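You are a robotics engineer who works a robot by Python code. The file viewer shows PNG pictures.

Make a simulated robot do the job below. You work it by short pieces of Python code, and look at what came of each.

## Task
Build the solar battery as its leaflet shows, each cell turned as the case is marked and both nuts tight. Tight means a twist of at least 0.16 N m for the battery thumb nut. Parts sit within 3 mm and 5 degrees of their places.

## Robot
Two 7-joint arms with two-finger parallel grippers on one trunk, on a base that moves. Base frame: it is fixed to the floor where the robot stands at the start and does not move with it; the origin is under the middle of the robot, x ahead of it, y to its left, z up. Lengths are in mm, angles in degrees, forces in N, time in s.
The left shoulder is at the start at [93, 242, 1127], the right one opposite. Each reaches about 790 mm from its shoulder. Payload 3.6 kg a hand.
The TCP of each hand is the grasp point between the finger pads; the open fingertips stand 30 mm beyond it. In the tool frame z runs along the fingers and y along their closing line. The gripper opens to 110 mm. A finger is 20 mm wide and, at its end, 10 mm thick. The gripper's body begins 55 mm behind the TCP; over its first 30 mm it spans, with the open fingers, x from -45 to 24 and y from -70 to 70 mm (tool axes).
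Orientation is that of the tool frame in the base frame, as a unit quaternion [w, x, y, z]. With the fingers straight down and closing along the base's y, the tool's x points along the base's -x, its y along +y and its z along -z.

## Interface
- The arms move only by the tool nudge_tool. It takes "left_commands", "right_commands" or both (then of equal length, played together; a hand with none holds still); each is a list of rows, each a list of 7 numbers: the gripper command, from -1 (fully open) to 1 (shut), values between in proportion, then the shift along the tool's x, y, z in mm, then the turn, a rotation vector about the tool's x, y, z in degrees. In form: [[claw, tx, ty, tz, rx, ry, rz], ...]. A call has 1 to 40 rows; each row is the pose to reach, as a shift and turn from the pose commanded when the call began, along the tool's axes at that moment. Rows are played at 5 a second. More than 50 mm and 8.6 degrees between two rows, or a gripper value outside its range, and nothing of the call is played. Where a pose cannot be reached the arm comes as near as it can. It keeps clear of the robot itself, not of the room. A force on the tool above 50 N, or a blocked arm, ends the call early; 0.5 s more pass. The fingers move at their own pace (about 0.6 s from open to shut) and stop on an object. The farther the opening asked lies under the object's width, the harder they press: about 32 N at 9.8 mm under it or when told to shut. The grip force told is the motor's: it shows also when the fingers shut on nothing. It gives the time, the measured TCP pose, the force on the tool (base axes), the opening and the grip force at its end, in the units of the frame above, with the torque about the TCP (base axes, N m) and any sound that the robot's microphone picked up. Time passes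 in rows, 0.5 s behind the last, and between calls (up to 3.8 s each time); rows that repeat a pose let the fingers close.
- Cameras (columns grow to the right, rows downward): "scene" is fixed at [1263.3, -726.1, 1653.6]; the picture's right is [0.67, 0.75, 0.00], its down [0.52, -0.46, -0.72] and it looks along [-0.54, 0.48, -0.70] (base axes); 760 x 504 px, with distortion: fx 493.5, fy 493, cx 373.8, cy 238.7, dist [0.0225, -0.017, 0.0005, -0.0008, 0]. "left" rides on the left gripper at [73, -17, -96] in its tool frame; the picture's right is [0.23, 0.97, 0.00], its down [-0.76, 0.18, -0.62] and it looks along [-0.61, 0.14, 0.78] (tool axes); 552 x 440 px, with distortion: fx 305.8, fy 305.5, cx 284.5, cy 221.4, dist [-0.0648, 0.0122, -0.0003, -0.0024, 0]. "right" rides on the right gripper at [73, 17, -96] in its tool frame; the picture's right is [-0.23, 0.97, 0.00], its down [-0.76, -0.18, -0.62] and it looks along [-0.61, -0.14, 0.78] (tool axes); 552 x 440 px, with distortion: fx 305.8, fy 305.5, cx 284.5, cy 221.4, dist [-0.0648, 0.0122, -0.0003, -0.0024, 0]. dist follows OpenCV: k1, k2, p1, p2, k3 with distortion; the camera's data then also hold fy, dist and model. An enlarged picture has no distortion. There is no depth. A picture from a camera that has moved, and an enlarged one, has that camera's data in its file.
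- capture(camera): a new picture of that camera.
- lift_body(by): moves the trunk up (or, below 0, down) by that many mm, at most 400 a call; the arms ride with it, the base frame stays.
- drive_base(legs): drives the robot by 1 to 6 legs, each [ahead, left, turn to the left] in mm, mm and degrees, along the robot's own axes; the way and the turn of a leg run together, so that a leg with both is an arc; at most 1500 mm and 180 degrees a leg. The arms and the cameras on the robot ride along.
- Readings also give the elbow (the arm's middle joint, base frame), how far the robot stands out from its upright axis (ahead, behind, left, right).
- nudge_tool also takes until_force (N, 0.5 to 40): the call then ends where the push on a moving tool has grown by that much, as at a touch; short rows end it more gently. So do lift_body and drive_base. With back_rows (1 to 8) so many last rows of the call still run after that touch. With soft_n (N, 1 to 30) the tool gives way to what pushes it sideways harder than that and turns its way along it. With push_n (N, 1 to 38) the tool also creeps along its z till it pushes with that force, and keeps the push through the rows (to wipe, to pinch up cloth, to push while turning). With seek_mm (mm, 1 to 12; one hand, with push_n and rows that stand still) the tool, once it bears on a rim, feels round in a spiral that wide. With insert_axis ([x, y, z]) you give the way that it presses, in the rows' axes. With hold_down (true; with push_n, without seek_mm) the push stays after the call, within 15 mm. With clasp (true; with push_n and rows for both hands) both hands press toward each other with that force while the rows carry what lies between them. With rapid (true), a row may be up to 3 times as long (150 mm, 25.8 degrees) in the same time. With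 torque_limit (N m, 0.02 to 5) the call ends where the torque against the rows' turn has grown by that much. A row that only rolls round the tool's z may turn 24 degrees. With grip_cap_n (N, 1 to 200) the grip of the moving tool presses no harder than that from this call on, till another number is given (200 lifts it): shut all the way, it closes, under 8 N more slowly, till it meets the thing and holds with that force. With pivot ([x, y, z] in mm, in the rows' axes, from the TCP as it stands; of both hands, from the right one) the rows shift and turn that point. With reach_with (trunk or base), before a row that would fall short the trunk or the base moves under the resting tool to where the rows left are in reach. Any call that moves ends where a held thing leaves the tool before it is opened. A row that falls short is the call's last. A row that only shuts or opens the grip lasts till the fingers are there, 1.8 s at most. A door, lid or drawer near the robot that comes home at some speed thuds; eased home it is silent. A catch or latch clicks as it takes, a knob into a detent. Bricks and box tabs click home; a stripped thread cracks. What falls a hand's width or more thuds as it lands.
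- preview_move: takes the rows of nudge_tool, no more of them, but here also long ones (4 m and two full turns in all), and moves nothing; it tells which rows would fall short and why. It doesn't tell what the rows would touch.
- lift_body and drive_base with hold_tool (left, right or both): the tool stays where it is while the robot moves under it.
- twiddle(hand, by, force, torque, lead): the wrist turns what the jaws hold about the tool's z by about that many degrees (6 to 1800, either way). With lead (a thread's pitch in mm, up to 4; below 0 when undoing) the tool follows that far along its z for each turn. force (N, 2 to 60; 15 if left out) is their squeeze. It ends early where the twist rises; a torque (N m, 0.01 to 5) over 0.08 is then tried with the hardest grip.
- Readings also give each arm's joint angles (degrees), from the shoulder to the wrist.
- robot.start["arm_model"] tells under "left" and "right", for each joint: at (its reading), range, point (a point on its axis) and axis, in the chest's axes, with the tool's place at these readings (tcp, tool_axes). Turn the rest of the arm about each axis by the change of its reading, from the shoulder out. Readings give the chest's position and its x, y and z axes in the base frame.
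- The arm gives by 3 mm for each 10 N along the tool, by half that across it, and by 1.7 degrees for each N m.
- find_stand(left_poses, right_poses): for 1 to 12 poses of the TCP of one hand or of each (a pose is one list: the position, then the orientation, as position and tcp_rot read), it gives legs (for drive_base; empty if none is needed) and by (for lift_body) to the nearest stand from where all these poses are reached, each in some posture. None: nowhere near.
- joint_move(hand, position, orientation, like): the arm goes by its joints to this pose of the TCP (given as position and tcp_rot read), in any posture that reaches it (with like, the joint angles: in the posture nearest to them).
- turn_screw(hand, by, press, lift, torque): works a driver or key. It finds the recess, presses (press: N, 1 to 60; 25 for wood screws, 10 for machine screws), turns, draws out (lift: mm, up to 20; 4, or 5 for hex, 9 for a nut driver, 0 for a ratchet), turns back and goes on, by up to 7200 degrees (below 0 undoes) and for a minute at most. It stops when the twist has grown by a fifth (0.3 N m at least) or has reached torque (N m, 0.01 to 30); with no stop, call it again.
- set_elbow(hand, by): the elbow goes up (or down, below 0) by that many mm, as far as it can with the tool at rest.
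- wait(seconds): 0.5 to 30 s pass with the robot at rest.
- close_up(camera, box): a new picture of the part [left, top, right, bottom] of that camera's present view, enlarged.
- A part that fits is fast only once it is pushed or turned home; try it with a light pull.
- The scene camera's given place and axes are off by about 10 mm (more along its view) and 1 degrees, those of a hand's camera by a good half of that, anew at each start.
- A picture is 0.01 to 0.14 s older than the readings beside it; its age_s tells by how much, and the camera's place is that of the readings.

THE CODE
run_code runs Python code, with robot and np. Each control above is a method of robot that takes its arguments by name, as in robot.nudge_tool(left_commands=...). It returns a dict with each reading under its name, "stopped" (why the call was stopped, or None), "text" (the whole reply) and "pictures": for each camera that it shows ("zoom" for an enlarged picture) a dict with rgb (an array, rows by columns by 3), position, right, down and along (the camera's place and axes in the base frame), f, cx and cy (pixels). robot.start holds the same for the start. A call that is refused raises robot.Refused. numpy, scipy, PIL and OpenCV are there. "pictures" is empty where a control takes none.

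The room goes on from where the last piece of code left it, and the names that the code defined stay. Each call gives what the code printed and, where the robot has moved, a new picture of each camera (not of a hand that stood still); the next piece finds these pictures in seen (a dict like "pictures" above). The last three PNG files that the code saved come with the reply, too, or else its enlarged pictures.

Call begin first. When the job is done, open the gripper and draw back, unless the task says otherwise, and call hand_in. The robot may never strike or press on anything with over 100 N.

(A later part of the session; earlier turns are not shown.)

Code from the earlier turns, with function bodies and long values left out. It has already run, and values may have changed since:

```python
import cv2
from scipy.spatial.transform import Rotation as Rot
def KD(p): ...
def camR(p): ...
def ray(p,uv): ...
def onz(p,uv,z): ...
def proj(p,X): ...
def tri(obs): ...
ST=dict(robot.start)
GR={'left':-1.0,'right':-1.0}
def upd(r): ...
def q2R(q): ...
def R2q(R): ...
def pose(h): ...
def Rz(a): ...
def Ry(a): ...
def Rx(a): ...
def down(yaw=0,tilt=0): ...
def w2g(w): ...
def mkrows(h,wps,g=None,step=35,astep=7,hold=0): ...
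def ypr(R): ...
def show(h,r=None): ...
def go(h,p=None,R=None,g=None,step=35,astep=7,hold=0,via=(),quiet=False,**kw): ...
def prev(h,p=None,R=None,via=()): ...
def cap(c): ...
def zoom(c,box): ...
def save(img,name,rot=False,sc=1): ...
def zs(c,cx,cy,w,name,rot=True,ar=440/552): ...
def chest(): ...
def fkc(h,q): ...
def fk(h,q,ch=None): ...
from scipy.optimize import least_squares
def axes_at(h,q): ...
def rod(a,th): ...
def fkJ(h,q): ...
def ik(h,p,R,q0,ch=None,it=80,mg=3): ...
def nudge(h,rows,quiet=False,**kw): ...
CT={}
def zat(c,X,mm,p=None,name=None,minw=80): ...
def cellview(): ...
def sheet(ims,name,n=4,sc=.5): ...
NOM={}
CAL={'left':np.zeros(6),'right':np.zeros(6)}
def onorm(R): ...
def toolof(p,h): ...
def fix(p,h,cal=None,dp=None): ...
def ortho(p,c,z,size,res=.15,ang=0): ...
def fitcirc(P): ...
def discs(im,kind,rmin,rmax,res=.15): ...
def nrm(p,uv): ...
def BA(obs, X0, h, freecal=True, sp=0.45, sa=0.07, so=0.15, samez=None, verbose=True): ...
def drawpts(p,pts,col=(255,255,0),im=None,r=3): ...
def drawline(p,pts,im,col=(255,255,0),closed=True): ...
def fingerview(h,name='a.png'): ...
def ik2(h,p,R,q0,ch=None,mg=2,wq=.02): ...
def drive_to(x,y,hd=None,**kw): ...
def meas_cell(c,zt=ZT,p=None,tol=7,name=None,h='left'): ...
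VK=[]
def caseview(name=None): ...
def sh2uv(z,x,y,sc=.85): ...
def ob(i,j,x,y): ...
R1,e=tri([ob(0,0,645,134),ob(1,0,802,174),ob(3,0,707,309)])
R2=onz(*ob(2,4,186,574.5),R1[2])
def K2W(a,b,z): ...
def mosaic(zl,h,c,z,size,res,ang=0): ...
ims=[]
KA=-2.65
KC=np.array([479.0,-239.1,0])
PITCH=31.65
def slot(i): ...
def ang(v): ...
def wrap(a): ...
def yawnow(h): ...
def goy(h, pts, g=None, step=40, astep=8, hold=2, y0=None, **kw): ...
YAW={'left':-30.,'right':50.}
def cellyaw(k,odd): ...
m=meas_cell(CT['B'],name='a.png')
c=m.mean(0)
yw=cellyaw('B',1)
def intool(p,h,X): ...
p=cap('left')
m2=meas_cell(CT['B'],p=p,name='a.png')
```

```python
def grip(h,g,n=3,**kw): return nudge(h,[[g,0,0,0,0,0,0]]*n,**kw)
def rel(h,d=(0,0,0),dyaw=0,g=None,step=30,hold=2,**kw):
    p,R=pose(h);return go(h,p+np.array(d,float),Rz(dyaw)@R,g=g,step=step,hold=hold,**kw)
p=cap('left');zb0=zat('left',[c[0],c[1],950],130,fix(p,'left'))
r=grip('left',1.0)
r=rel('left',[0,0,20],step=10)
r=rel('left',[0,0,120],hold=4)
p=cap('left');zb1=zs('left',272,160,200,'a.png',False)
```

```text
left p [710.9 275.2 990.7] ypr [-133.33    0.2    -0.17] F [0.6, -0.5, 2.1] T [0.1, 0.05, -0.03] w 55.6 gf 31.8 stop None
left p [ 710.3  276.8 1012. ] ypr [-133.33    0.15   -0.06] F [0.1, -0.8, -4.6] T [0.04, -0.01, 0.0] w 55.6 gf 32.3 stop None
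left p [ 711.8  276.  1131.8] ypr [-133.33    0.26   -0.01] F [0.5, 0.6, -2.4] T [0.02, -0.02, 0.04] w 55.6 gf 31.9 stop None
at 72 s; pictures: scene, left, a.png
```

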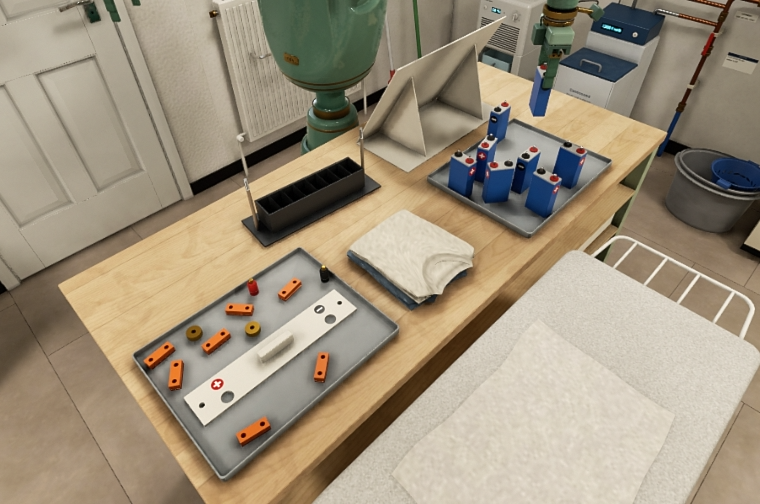

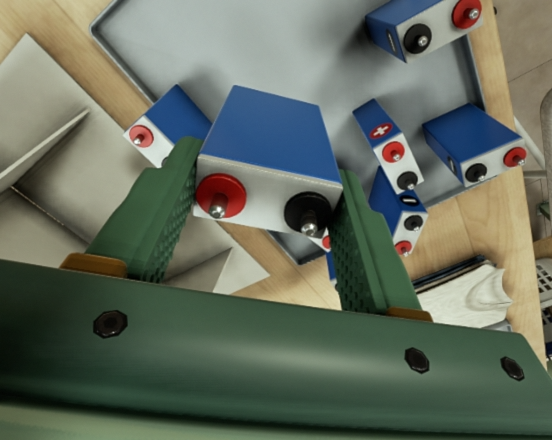

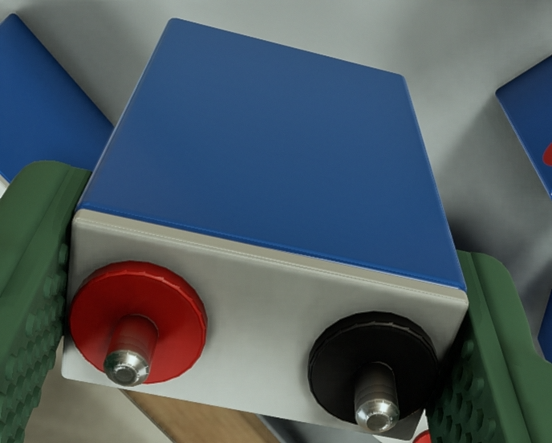

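```python
def toolcam(p,h):
    t,Rc=NOM[h];cal=CAL[h];C=Rot.from_rotvec(np.radians(cal[3:])).as_matrix()@Rc
    o=dict(p);o['position']=t+cal[:3];o['right'],o['down'],o['along']=C.T;return o
def edgefit(ch,a,b,w=10,n=40,lo=.12,hi=.88):
    # strongest fall of ch across the segment a-b (normal to the right of a->b)
    a=np.array(a,float);b=np.array(b,float);d=(b-a)/np.linalg.norm(b-a);nn=np.array([d[1],-d[0]]);s=np.arange(-w,w+.01,.25);P=[]
    for t in np.linspace(lo,hi,n):
        q=a+(b-a)*t+s[:,None]*nn
        v=cv2.remap(ch,q[:,0].astype(np.float32)[None],q[:,1].astype(np.float32)[None],cv2.INTER_LINEAR)[0]
        g=-np.gradient(cv2.GaussianBlur(v[None],(0,0),3)[0]);i=g.argmax();P.append(a+(b-a)*t+s[i]*nn)
    P=np.array(P,np.float32);l=cv2.fitLine(P,cv2.DIST_HUBER,0,.01,.01).ravel().astype(float)
    e=(P-l[2:])@np.array([l[1],-l[0]]);return np.cross(np.r_[l[2:],1],np.r_[l[2:]+l[:2],1]),np.median(abs(e))
def facequad(z,h,z0=10,z1=104):
    tc=toolcam(z,h);f=np.array(z['rgb'],np.float32);ch=(f[...,2]-f[...,0])/(f.sum(2)+30)
    Q=proj(tc,[[13,-27,z1],[13,27,z1],[13,27,z0],[13,-27,z0]])
    for w in (14,5):
        L=[edgefit(ch,Q[i],Q[(i+1)%4],w,lo=.12 if i!=3 else .35,hi=.88 if i!=1 else .65) for i in range(4)]
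        Q=np.array([np.cross(L[i-1][0],L[i][0]) for i in range(4)]);Q=Q[:,:2]/Q[:,2:]
    return Q,[round(float(l[1]),2) for l in L],tc
def facepose(z,h='left',H=None):
    Q,e,tc=facequad(z,h)
    def res(x):
        R=Rot.from_rotvec(np.radians(x[3:6])).as_matrix();hh=x[6] if H is None else H
        return np.r_[(proj(tc,np.array([[13,-27,hh],[13,27,hh],[13,27,0],[13,-27,0]])@R.T+x[:3])-Q).ravel(),.01*(x[6]-94)]
    s=least_squares(res,[0,0,10,0,0,0,94]);x=s.x;R=Rot.from_rotvec(np.radians(x[3:6])).as_matrix()
    bot=x[:3]+R@[0,0,x[6] if H is None else H]
    print('top',x[:3],'rot',x[3:6],'H',x[6].round(1),'bottom',bot,'res',abs(s.fun).max().round(2),e)
    return bot,R
facepose(zb0);facepose(zb1);facepose(zb0,H=94);facepose(zb1,H=94)
s7=slot(7);print(s7)
r=goy('left',[([640,-50,1130],-110),([s7[0]+40,s7[1]+20,1125],KA-90),([s7[0],s7[1],1100],KA-90)],hold=3);print(ST['left_joint angles'])
```

```text
top [ 0.71 -0.16  9.99] rot [ 0.28 -0.27 -0.14] H 95.7 bottom [  0.25  -0.62 105.73] res 0.28 [0.0, 0.0, 0.0, 0.0]
top [ 0.57 -0.34 10.2 ] rot [-0.11 -0.03 -0.17] H 94.2 bottom [  0.51  -0.16 104.41] res 0.46 [0.0, 0.0, 0.22, 0.0]
top [ 0.63 -0.15 10.21] rot [ 0.32  0.03 -0.12] H 94.0 bottom [  0.67  -0.68 104.2 ] res 0.76 [0.0, 0.0, 0.0, 0.0]
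top [ 0.56 -0.34 10.23] rot [-0.1   0.   -0.16] H 94.0 bottom [  0.56  -0.17 104.23] res 0.42 [0.0, 0.0, 0.22, 0.0]
[ 475.34 -318.14]
left p [ 472.3 -318.  1099.9] ypr [-92.59   0.08  -0.08] F [0.8, 0.1, -3.7] T [-0.01, 0.03, 0.03] w 55.6 gf 32.3 stop None
[104.7, -20.4, 109.9, 74.2, 47.7, 92.9, 89.3]
at 76 s; pictures: scene, left
```

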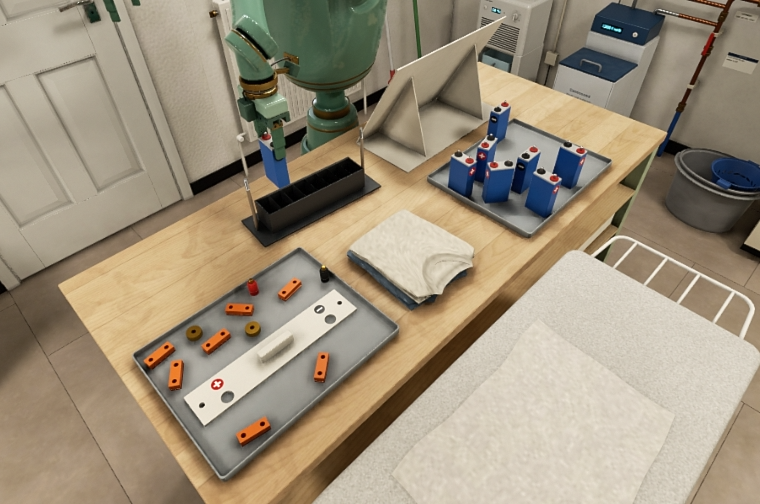

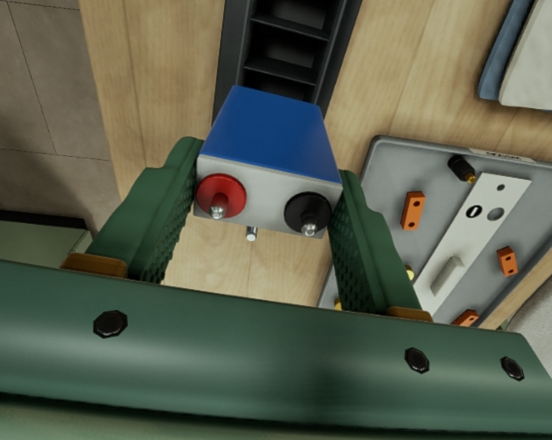

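```python
HB=94.
def slotcheck(i,name='a.png'):
    p=cap('left');z=zs('left',272,160,200,None);bot,Rb=facepose(z,H=HB);T,R=toolof(p,'left');B=T+R@bot
    s=slot(i);z2=zat('left',K2W(0,(4.5-i)*PITCH+22,945),130,fix(p,'left'))
    im,bk=ortho(fix(z2,'left'),s,945,(110,84),.1,KA);im=(255*(im/255.)**.55).astype(np.uint8)
    def px(X):
        d=Rz(-KA)@(np.array([X[0],X[1],0])-[s[0],s[1],0]);return (int(round(549.5-d[1]/.1)),int(round(419.5-d[0]/.1)))
    C=[B+R@Rb@[a,b,0] for a,b in[(13,-27),(13,27),(-13,27),(-13,-27)]]
    cv2.polylines(im,[np.array([px(c) for c in C])],True,(255,255,0),1)
    for k in(-1.5,-.5,.5):
        u=int(round(549.5+k*PITCH/.1));cv2.line(im,(u,60),(u,180),(255,0,0),1);cv2.line(im,(u,660),(u,780),(255,0,0),1)
    for w in(-320,-280,280,320):
        cv2.line(im,(0,420+w),(60,420+w),(255,0,0),1);cv2.line(im,(260,420+w),(330,420+w),(255,0,0),1)
    if name: save(im,name)
    err=Rz(-KA)@np.r_[B[:2]-s,0];print('foot',B,'off in case frame',err[:2],'yaw err',round(ang(R@Rb@[0,1,0])-KA,2),'lean',np.degrees((R@Rb@[0,0,1])[:2]))
    return B,R@Rb
r=go('left',[s7[0],s7[1]-.5,1057],down(KA-90),step=20,hold=3)
B,RB=slotcheck(7)
```

```text
left p [ 474.9 -317.2 1058.1] ypr [-92.59   0.08  -0.08] F [0.2, -0.3, -3.7] T [-0.02, 0.02, 0.02] w 55.6 gf 32.1 stop None
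top [ 0.63 -0.24  9.91] rot [0.2  0.25 0.18] H 94.0 bottom [  1.04  -0.56 103.91] res 3.67 [0.0, 0.38, 0.0, 0.02]
foot [ 474.4  -317.22  953.49] off in case frame [-0.99  0.87] yaw err -0.24 lean [-0.27  0.33]
at 78 s; pictures: scene, left, a.png
```

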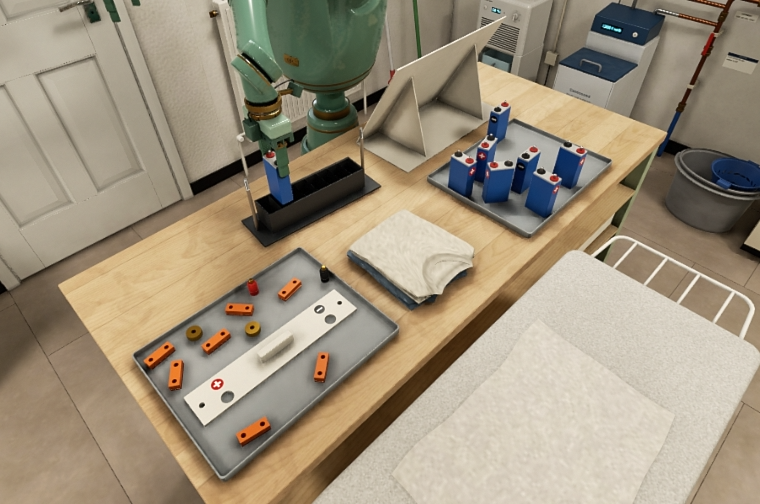

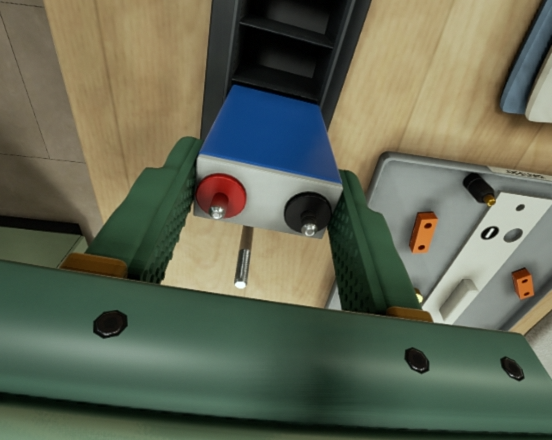

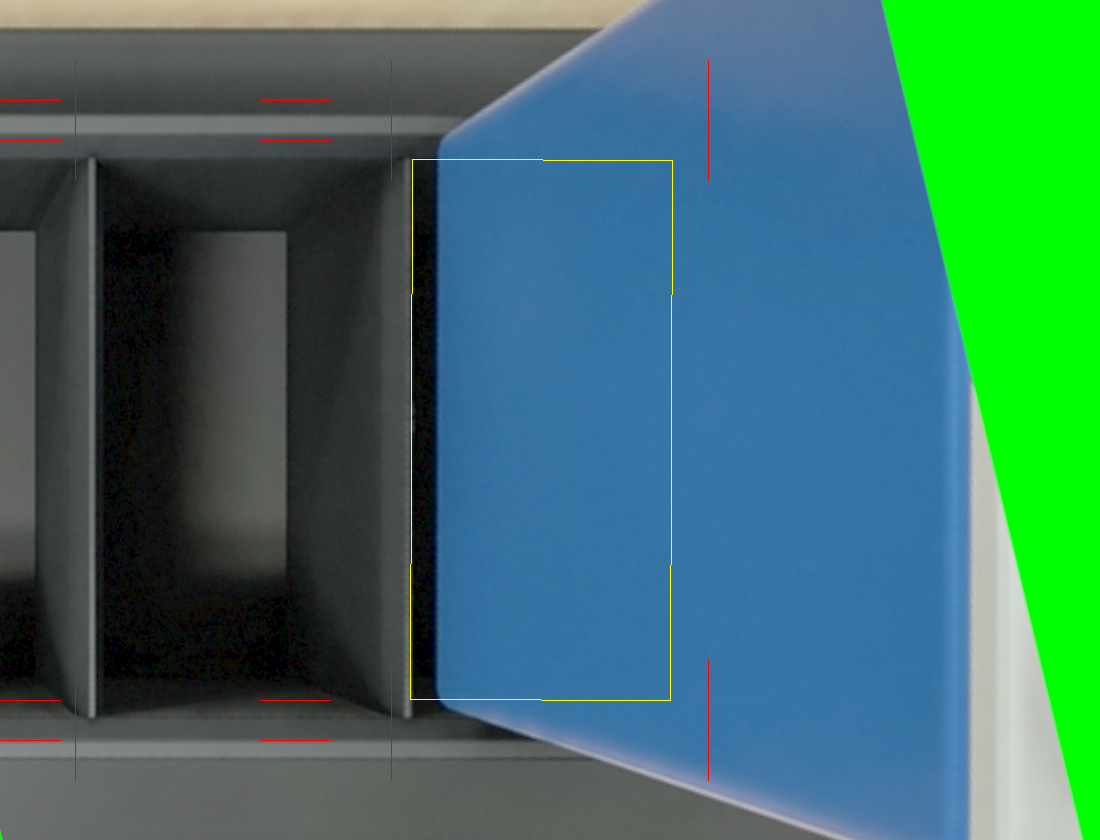

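```python
from scipy.ndimage import gaussian_filter1d as g1
def slotcheck(i,inh,name='a.png',rimz=945):
    p=cap('left');T,R=toolof(p,'left');bot,Rb=inh;B=T+R@bot
    s=slot(i);z2=zat('left',K2W(0,(4.5-i)*PITCH+22,rimz),130,fix(p,'left'))
    im,bk=ortho(fix(z2,'left'),s,rimz,(110,84),.1,KA);im=(255*(im/255.)**.55).astype(np.uint8);g=im.astype(float).mean(2)
    def px(X):
        d=Rz(-KA)@(np.array([X[0],X[1],0])-[s[0],s[1],0]);return np.array([549.5-d[1]/.1,419.5-d[0]/.1])
    pr=np.median(g[200:640],0);rd=g1(pr,3)-g1(pr,10);us=[]
    for k in(-1.5,-.5):
        u=int(549.5+k*PITCH/.1);us.append(u-32+rd[u-32:u+28].argmax()-k*PITCH/.1)
    pr=np.median(g[:,310:385],1);rd=g1(pr,7)-g1(pr,20)
    v1=70+rd[70:150].argmax();v2=700+rd[700:780].argmax()
    uc=us[1];vc=(v1+v2)/2;f=px(B)
    C=[B+R@Rb@[a,b,0] for a,b in[(13,-27),(13,27),(-13,27),(-13,-27)]]
    cv2.polylines(im,[np.round([px(c) for c in C]).astype(np.int32)],True,(255,255,0),1)
    cv2.rectangle(im,(int(uc-158),int(vc-280)),(int(uc+158),int(vc+280)),(255,0,0),1)
    if name: save(im,name)
    d=Rz(KA)@np.array([-(vc-f[1])*.1,-(uc-f[0])*.1,0])
    print('foot z',B[2].round(1),'us',np.round(us),'v',v1,v2,'need',d[:2],'yaw err',round(ang(R@Rb@[0,1,0])-KA,2),'lean',np.degrees((R@Rb@[0,0,1])[:2]))
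    return d
INH=facepose(zb1,H=94)
d=slotcheck(7,INH,None)
r=rel('left',d+[0,0,-2],hold=3)
d=slotcheck(7,INH)
```

```text
top [ 0.56 -0.34 10.23] rot [-0.1   0.   -0.16] H 94.0 bottom [  0.56  -0.17 104.23] res 0.42 [0.0, 0.0, 0.22, 0.0]
foot z 953.2 us [566. 564.] v 125 749 need [-1.24 -1.81] yaw err 0.1 lean [0.01 0.06]
left p [ 474.  -320.  1055.5] ypr [-92.59   0.08  -0.08] F [0.1, -0.4, -3.6] T [-0.02, 0.01, 0.0] w 55.6 gf 32.3 stop None
foot z 952.8 us [561. 561.] v 114 742 need [-0.32 -0.72] yaw err 0.01 lean [0.13 0.03]
at 79 s; pictures: scene, a.png
```

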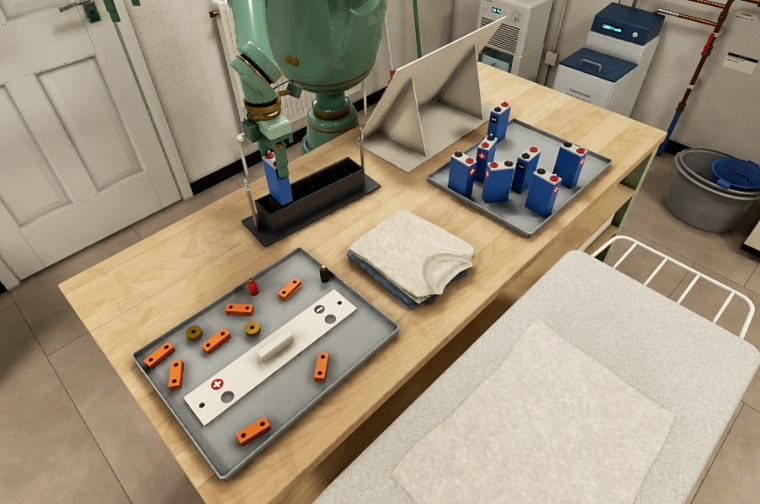

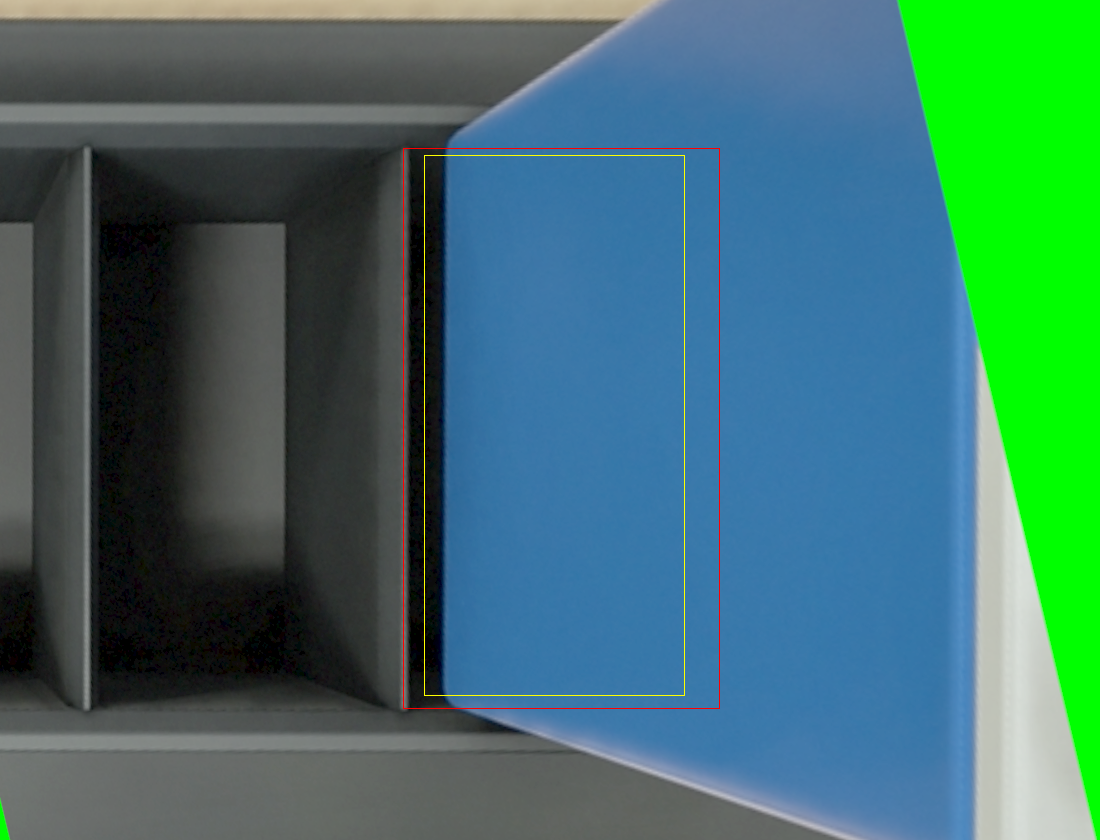

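```python
p0,R0=pose('left')
r=go('left',p0+d+[0,0,-50],R0,via=[(p0+d,R0)],step=8,until_force=6)
if not r['stopped']:
    r=rel('left',[0,0,-18],step=2,hold=0,until_force=5)
print(r['text'])
```

```text
left p [ 475.3 -321.3 1005.8] ypr [-92.59   0.24  -0.09] F [0.8, 2.1, -2.6] T [0.12, 0.01, 0.03] w 55.6 gf 32.2 stop None
left p [ 476.2 -320.6  997.3] ypr [-92.59   0.16  -0.  ] F [0.1, 1.1, -0.7] T [0.09, 0.1, 0.04] w 55.6 gf 31.9 stop stopped in row 7 (left hand): the force on the tool changed by as much as was asked; the commanded pose now lies on the row's line, as far along as the tool got
  >> stopped in row 7 (left hand): the force on the tool changed by as much as was asked; the commanded pose now lies on the row's line, as far along as the tool got
time_s: 83.7
left_position: [476.2, -320.6, 997.3]
left_tcp_rot: [-0.001, 0.723, 0.691, 0.001]
left_wrist_force: [0.1, 1.1, -0.7]
left_ft_torque: [0.09, 0.1, 0.04]
left_gripper_width: 55.6
left_finger_force: 31.9
left_joint angles: [93.5, -17.4, 112.4, 68.0, 57.8, 82.1, 94.9]
left_elbow: [258.9, -157.7, 1285.2]
right_position: [-276.8, -291.7, 1170.0]
right_tcp_rot: [-0.002, -0.356, 0.934, -0.001]
right_wrist_force: [0.3, 0.4, -0.4]
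right_ft_torque: [-0.02, 0.02, 0.0]
right_gripper_width: 110.4
right_finger_force: 0.0
right_joint angles: [135.4, -23.5, 127.2, 113.8, 38.5, 72.8, -31.9]
right_elbow: [-63.2, -137.0, 1482.0]
left joints allow a turn about the tool's z of: [280.0, -80.0]
trunk travel left (down, up): [-413.0, 350.0]
robot x, y, heading: [27.4, 157.7, -80.2]
stands out: [603.0, 299.0, 420.0, 472.0]
chest position: [32.8, 134.4, 1299.1]
chest axes: [[0.1695, -0.9833, -0.0658], [0.9855, 0.1699, -0.0001], [0.0112, -0.0649, 0.9978]]
stopped in row 7 (left hand): the force on the tool changed by as much as was asked; the commanded pose now lies on the row's line, as far along as the tool got
at 84 s; pictures: scene, left
```

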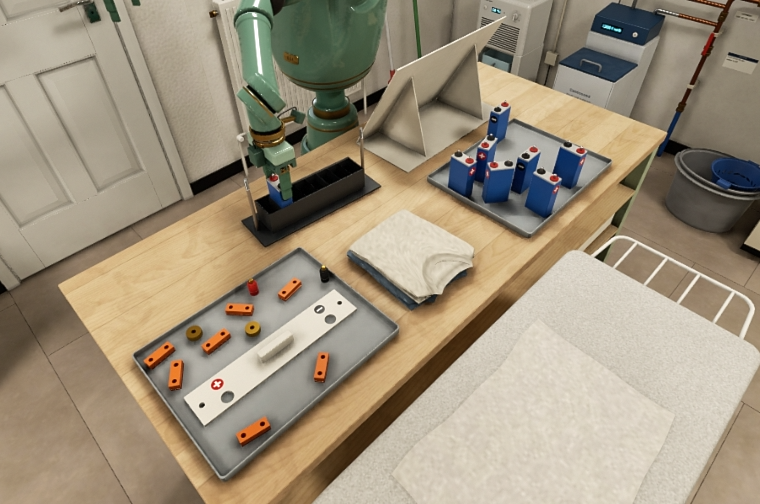

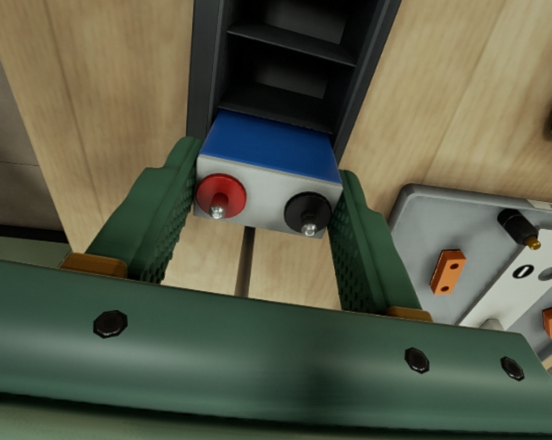

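```python
def release_cell():
    grip('left',w2g(68),n=3);rel('left',[0,0,45],step=15,hold=0,quiet=True);rel('left',[0,0,75],quiet=True)
def above_cell(k,odd):
    c=CT[k].mean(0);yw=cellyaw(k,odd);y0=YAW['left']
    goy('left',[([620,-150,1125],y0+(yw-y0)*.3),([max(c[0],680),c[1]-40,1120],y0+(yw-y0)*.9),([c[0],c[1],1070],yw)],g=w2g(70),hold=3);print(ST['left_joint angles'],ST['left_elbow'])
    p=cap('left');m=meas_cell(CT[k],p=p,name='a.png');print(k,(m-CT[k]).ravel());return p,m
release_cell()
p,m=above_cell('A',1)
```

```text
left p [ 474.4 -320.7  996.3] ypr [-92.59  -0.08   0.24] F [0.2, 0.3, 0.3] T [0.01, 0.04, 0.01] w 67.5 gf 0.0 stop None
left p [ 605.8  286.5 1069. ] ypr [-174.5    -0.23    0.1 ] F [0.0, -1.1, -1.2] T [-0.01, 0.01, 0.02] w 70.1 gf 0.1 stop None
[152.9, 46.1, 82.0, 117.7, 52.2, 47.7, -81.8] [532.2, 103.7, 1468.7]
A [ 0.86 -0.88 -0.03  0.91 -1.05  0.01]
at 92 s; pictures: scene, left, a.png
```

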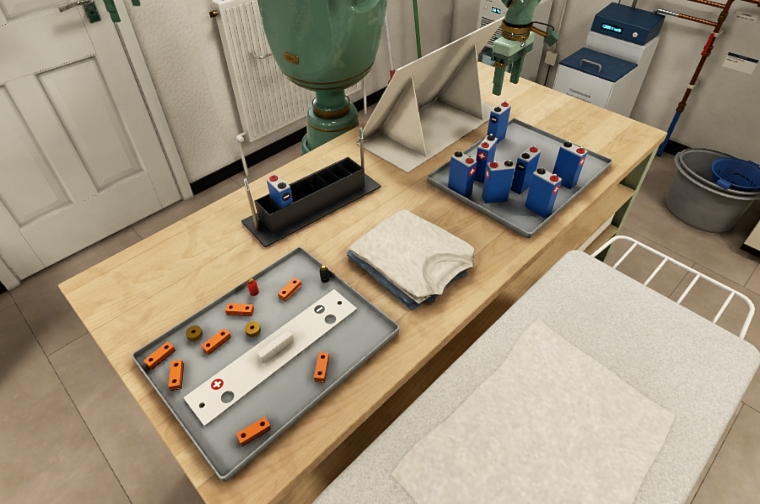

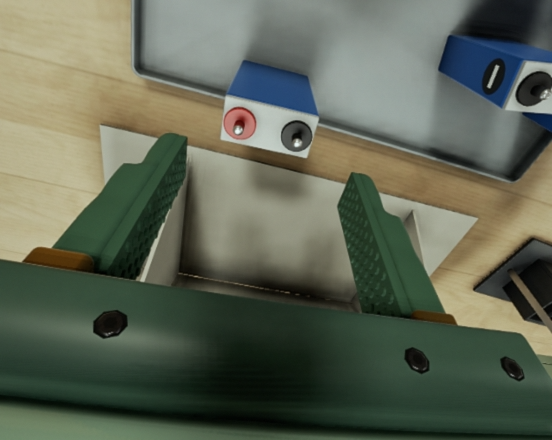

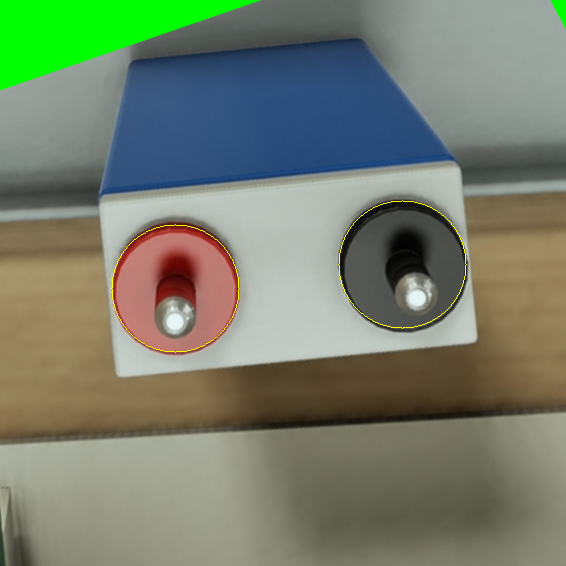

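```python
def pick_cell(k,odd,p,m):
    global INH
    T,R=toolof(p,'left');m=np.where(np.isnan(m),CT[k],m);c=m.mean(0);p0,R0=pose('left')
    yw=cellyaw(k,odd);xy=p0[:2]+c[:2]-T[:2]
    go('left',[*xy,1030],down(yw),step=20,quiet=True)
    r=go('left',[*xy,990],down(yw),step=10,hold=2,until_force=6);assert not r['stopped']
    p=cap('left');m2=meas_cell(m,p=p);t=intool(p,'left',m2);print('in tool',t.ravel())
    t=t.mean(0)
    if not np.isnan(t).any():
        assert abs(t[:2]).max()<4
        if abs(t[:2]).max()>1: nudge('left',[[GR['left'],t[0],t[1],0,0,0,0]]*2,quiet=True)
    grip('left',1.0);assert 52<ST['left_gripper_width']<58
    p0,R0=pose('left');go('left',p0+[0,0,138],R0,via=[(p0+[0,0,8],R0),(p0+[0,0,20],R0)],step=30,hold=3)
    INH=facepose(zs('left',272,160,200,None),H=94)
def over_slot(i,z=1057):
    s=slot(i);y0=YAW['left'];p0=pose('left')[0];yw=KA-90
    goy('left',[([max(p0[0],660),p0[1]-30,1130],None),([630,-80,1130],y0+(yw-y0)*.6),([s[0]+60,s[1],1130],yw),([s[0],s[1],1125],yw)],hold=2,quiet=True);print(ST['left_joint angles'])
    go('left',[s[0]-.5,s[1]-1.5,z],down(yw),step=20,hold=3)
pick_cell('A',1,p,m)
over_slot(5)
d=slotcheck(5,INH,None)
r=rel('left',d+[0,0,-2],hold=3)
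d=slotcheck(5,INH)
```

```text
left p [601.7 287.6 992.4] ypr [-173.93   -0.1    -0.23] F [0.0, 0.5, 0.9] T [-0.02, -0.01, 0.01] w 70.1 gf 0.1 stop None
in tool [  1.65 -16.48   6.06   1.76  17.96   5.99]
left p [604.8 287.5 991. ] ypr [-174.5     0.11    0.12] F [0.2, 0.1, 0.2] T [0.02, -0.02, -0.03] w 55.5 gf 31.9 stop None
left p [ 603.2  287.  1128.6] ypr [-174.38   -0.01    0.11] F [0.7, -0.5, -3.5] T [-0.03, 0.01, 0.01] w 55.5 gf 32.1 stop None
top [ 1.64 -0.36  8.47] rot [ 0.21 -0.04 -0.1 ] H 94.0 bottom [  1.58  -0.7  102.47] res 0.62 [0.0, 0.0, 0.03, 0.02]
[111.6, -23.7, 112.0, 91.1, 46.6, 90.2, 78.9]
left p [ 476.2 -258.5 1056.4] ypr [-92.59  -0.09  -0.24] F [0.6, 0.8, -2.9] T [0.02, -0.02, -0.01] w 55.5 gf 31.9 stop None
foot z 955.3 us [557. 555.] v 107 731 need [2.21 0.41] yaw err 0.17 lean [-0.38 -0.12]
left p [ 478.6 -257.5 1055.5] ypr [-92.59  -0.09  -0.24] F [0.3, 0.3, -3.6] T [0.03, 0.0, -0.03] w 55.5 gf 32.2 stop None
foot z 954.7 us [558. 558.] v 116 743 need [ 0.59 -0.61] yaw err 0.21 lean [-0.49 -0.19]
at 105 s; pictures: scene, left, a.png
```

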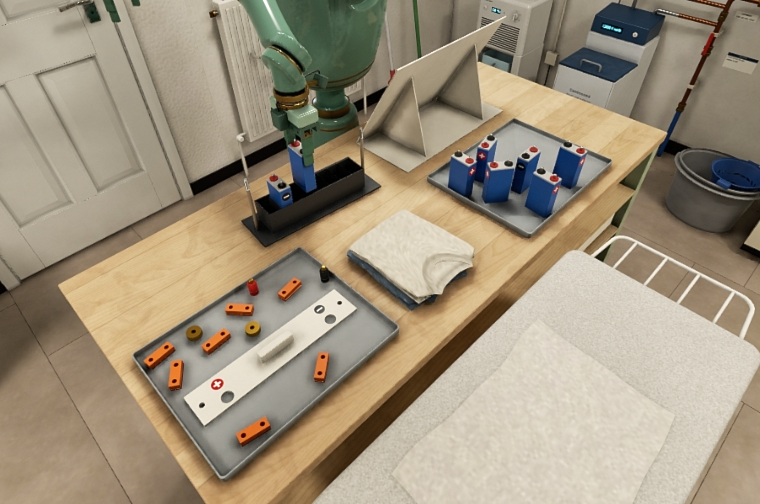

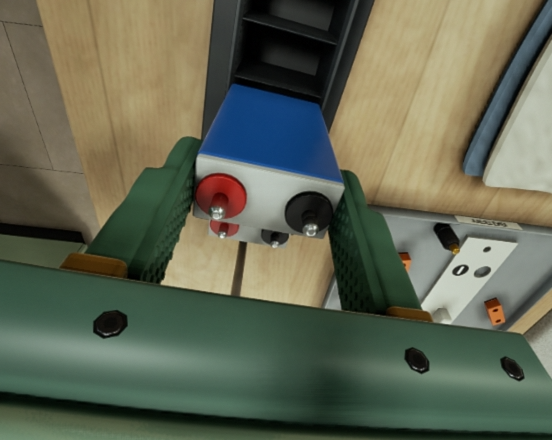

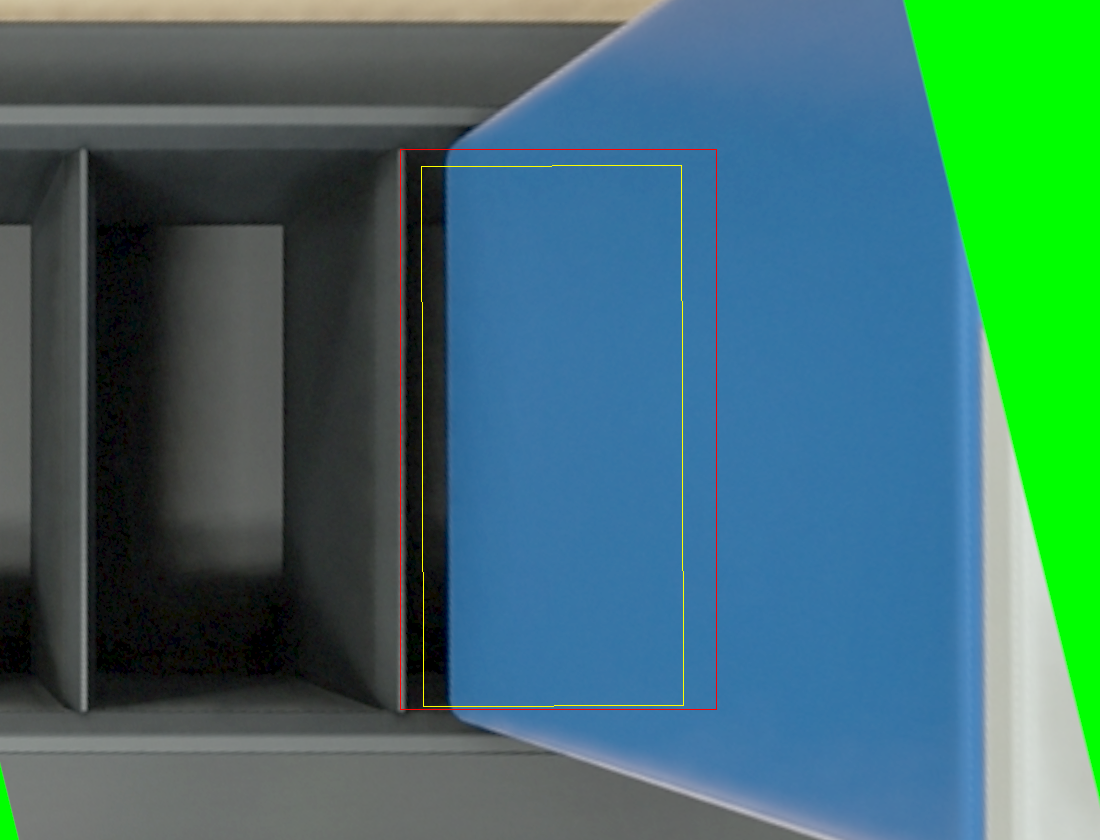

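```python
def insert_cell(d,fl=893):
    p0,R0=pose('left');zt=fl+INH[0][2]
    r=go('left',np.r_[(p0+d)[:2],zt+8],R0,via=[(p0+d,R0)],step=8,until_force=6)
    if r['stopped']: return False
    r=rel('left',[0,0,-14],step=2,hold=0,until_force=5);z=pose('left')[0][2];print('foot z',z-INH[0][2])
    return bool(r['stopped']) and abs(z-zt)<2.5
ok=insert_cell(d+[0,.5,0]);assert ok
release_cell()
p,m=above_cell('D',1)
```

```text
left p [ 478.1 -255.6 1003.6] ypr [-92.75  -0.16   0.  ] F [-1.0, 1.1, -3.2] T [0.1, 0.07, -0.02] w 55.5 gf 31.9 stop None
left p [ 479.1 -256.9  995.5] ypr [-92.75   0.     0.16] F [-0.2, 1.4, -1.9] T [0.13, -0.05, -0.02] w 55.5 gf 32.1 stop stopped in row 7 (left hand): the force on the tool changed by as much as was asked; the commanded pose now lies on the row's line, as far along as the tool got
  >> stopped in row 7 (left hand): the force on the tool changed by as much as was asked; the commanded pose now lies on the row's line, as far along as the tool got
foot z 893.0338254725428
left p [ 479.4 -257.3  995. ] ypr [-92.75  -0.49  -0.31] F [0.1, 0.5, -0.5] T [0.01, 0.0, 0.01] w 67.3 gf 0.0 stop None
left p [ 777.   171.4 1070.4] ypr [-175.41    0.34    0.01] F [-0.4, -1.4, -0.3] T [-0.02, -0.01, 0.05] w 69.7 gf 0.1 stop None
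[144.7, 51.9, 104.5, 77.8, 20.5, 59.0, -35.8] [553.4, 90.4, 1423.4]
D [-0.13  0.18 -0.06  0.08  0.11  0.05]
at 117 s; pictures: scene, left, a.png
```

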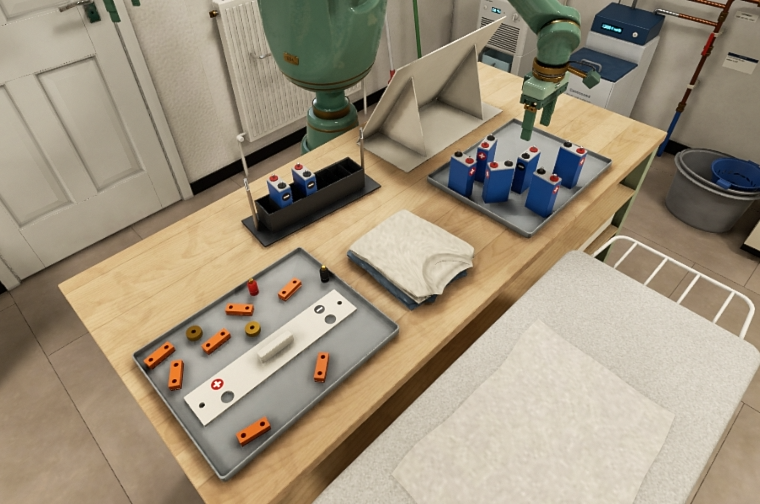

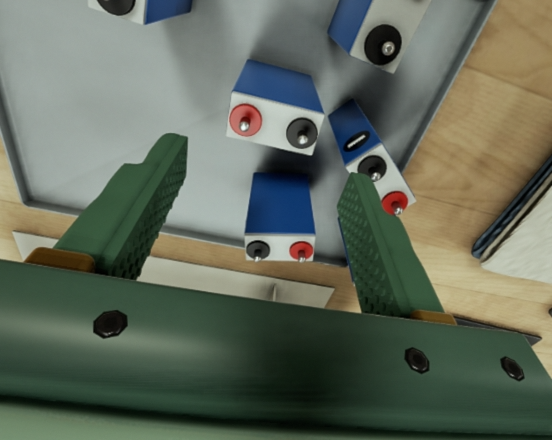

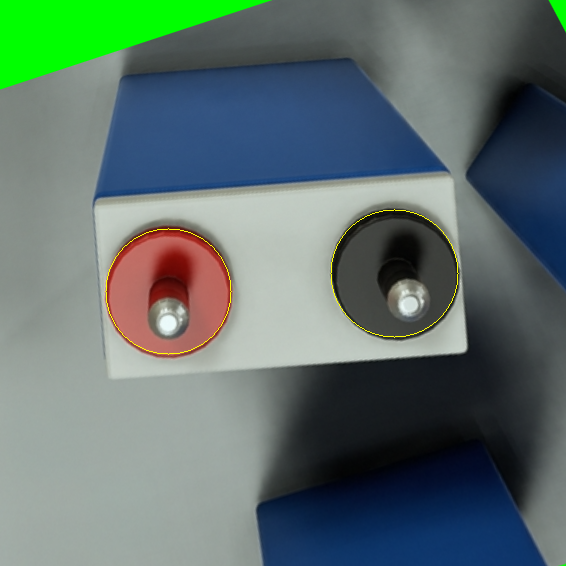

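```python
pick_cell('D',1,p,m)
over_slot(3)
d=slotcheck(3,INH,None)
r=rel('left',d+[0,.7,-2],hold=3)
d=slotcheck(3,INH)
```

```text
left p [776.7 172.4 991.7] ypr [-175.87    0.24   -0.34] F [-0.4, 0.2, 1.1] T [0.01, -0.01, -0.04] w 69.7 gf 0.1 stop None
in tool [ -1.01 -15.03   5.34  -0.67  19.33   5.12]
left p [777.5 169.7 990.9] ypr [-175.87    0.35   -0.22] F [0.9, -0.9, 1.2] T [-0.08, -0.11, -0.02] w 55.7 gf 31.3 stop None
left p [ 778.5  169.  1129.2] ypr [-175.87    0.24   -0.34] F [0.3, -0.6, -4.1] T [0.01, -0.04, 0.01] w 55.7 gf 32.1 stop None
top [ 0.94 -0.44  8.47] rot [-0.14  0.06 -0.17] H 94.0 bottom [  1.05  -0.21 102.47] res 0.45 [0.0, 0.25, 0.0, 0.0]
[121.2, -23.5, 119.9, 106.5, 47.1, 79.3, 73.0]
left p [ 480.9 -193.8 1056.8] ypr [-92.59  -0.17  -0.16] F [0.4, -0.4, -2.9] T [-0.02, -0.01, 0.0] w 55.7 gf 31.8 stop None
foot z 954.3 us [556. 553.] v 100 722 need [0.87 0.31] yaw err 0.3 lean [-0.01 -0.05]
left p [ 480.7 -191.3 1055.6] ypr [-92.59  -0.17  -0.16] F [0.2, -0.8, -3.6] T [-0.02, 0.01, 0.01] w 55.7 gf 32.3 stop None
foot z 952.7 us [557. 555.] v 104 726 need [ 0.01 -1.33] yaw err 0.26 lean [-0.04 -0.09]
at 130 s; pictures: scene, left, a.png
```

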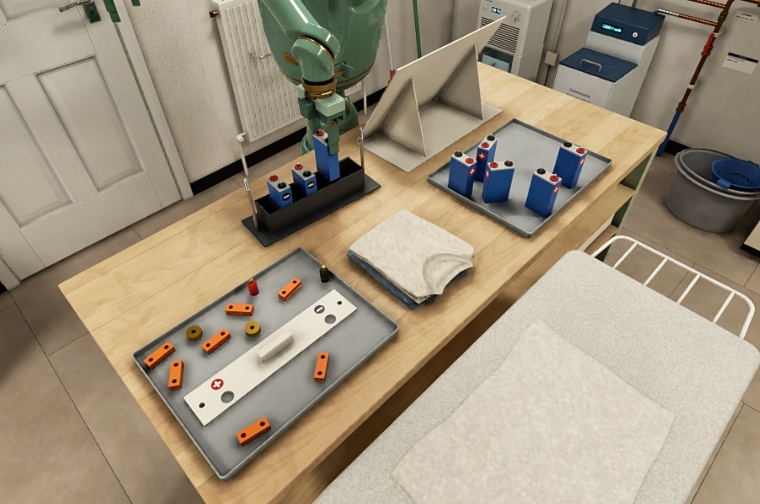

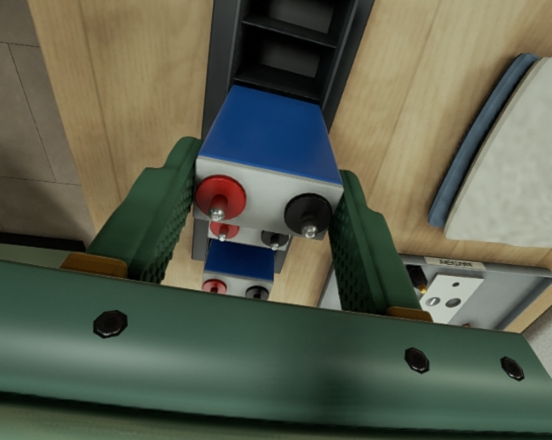

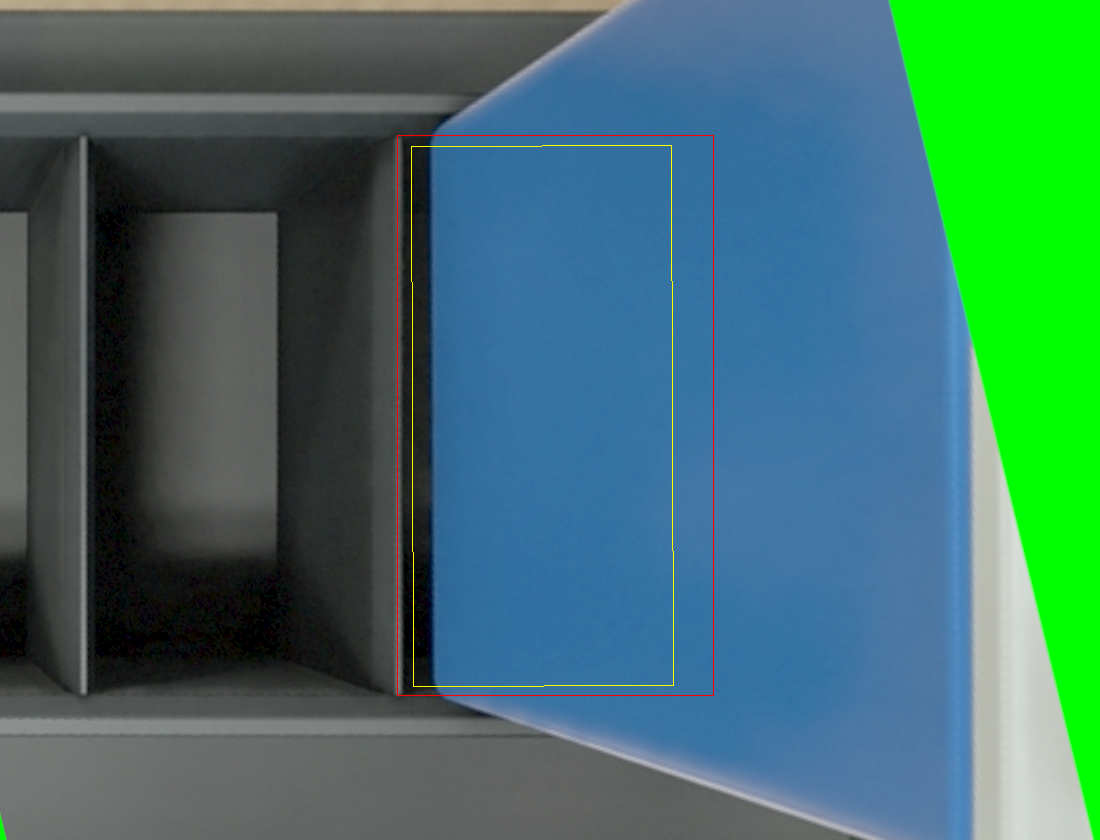

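```python
ok=insert_cell(d+[0,1.0,0]);assert ok
release_cell()
p,m=above_cell('F',1)
```

```text
left p [ 480.7 -191.  1004.2] ypr [-92.68   0.08   0.08] F [-1.1, -0.7, -2.8] T [-0.03, 0.02, -0.01] w 55.7 gf 31.8 stop None
left p [ 480.2 -191.4  995.7] ypr [-92.68   0.08   0.08] F [-0.1, -2.7, -0.8] T [-0.07, 0.02, -0.02] w 55.7 gf 31.7 stop stopped in row 6 (left hand): the force on the tool changed by as much as was asked; the commanded pose now lies on the row's line, as far along as the tool got
  >> stopped in row 6 (left hand): the force on the tool changed by as much as was asked; the commanded pose now lies on the row's line, as far along as the tool got
foot z 893.2325675113793
left p [ 480.4 -191.4  996.1] ypr [-92.68   0.08   0.08] F [0.4, 0.7, 0.7] T [0.0, 0.02, 0.0] w 67.6 gf 0.1 stop None
left p [ 761.6   89.9 1070.4] ypr [-33.83  -0.11   0.03] F [-1.0, 1.0, 0.2] T [0.0, 0.0, -0.01] w 69.6 gf 0.0 stop None
[109.0, 36.4, 104.3, 81.1, 49.8, 82.2, 89.9] [515.2, -32.1, 1355.7]
F [ 0.81 -0.59 -0.02  0.74 -0.38  0.02]
at 141 s; pictures: scene, left, a.png
```

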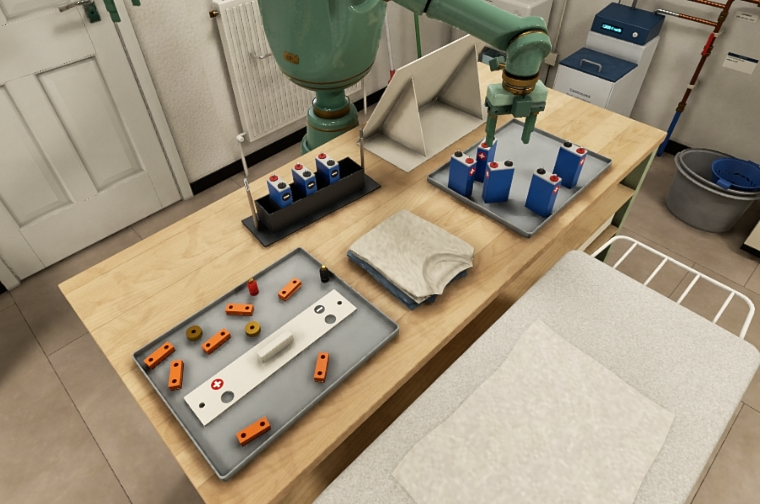

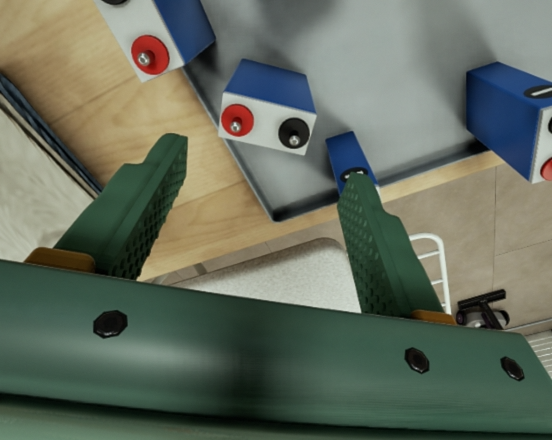

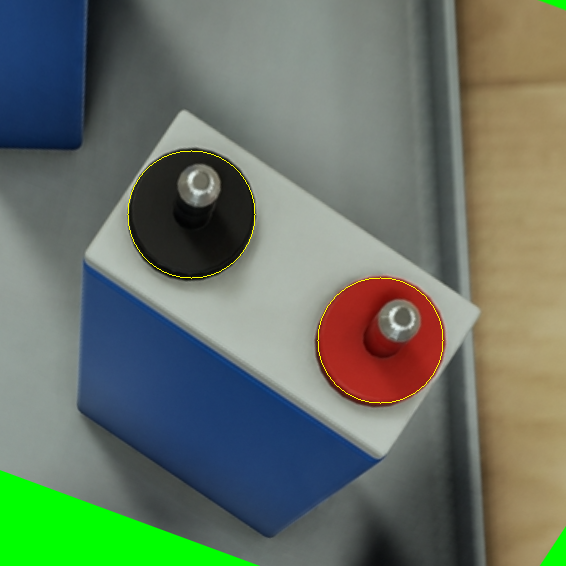

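```python
pick_cell('F',1,p,m)
over_slot(1)
d=slotcheck(1,INH)
```

```text
left p [761.7  88.1 990.3] ypr [-34.44  -0.03  -0.11] F [0.9, 0.2, -0.2] T [0.01, 0.02, 0.0] w 69.6 gf 0.1 stop None
in tool [ -0.28 -17.44   4.08    nan    nan    nan]
left p [762.   87.8 990.6] ypr [-34.44   0.03   0.11] F [-0.1, 2.2, 1.2] T [0.02, 0.01, 0.01] w 55.3 gf 32.7 stop None
left p [ 761.3   86.7 1126.7] ypr [-34.44   0.03   0.11] F [-0.5, -1.4, -2.6] T [0.0, 0.04, 0.03] w 55.3 gf 31.6 stop None
top [ 1.22 -0.49  8.88] rot [ 0.12  0.35 -0.32] H 94.0 bottom [  1.8   -0.68 102.88] res 0.76 [0.0, 0.12, 0.0, 0.0]
[126.5, -22.1, 120.6, 119.0, 49.1, 73.6, 63.8]
left p [ 483.  -130.6 1056.1] ypr [-92.68   0.25   0.08] F [-0.5, -0.5, -2.5] T [-0.01, -0.01, 0.02] w 55.3 gf 32.2 stop None
foot z 952.0 us [540. 526.] v 102 730 need [1.25 0.03] yaw err 0.21 lean [0.03 0.6 ]
at 152 s; pictures: scene, left, a.png
```

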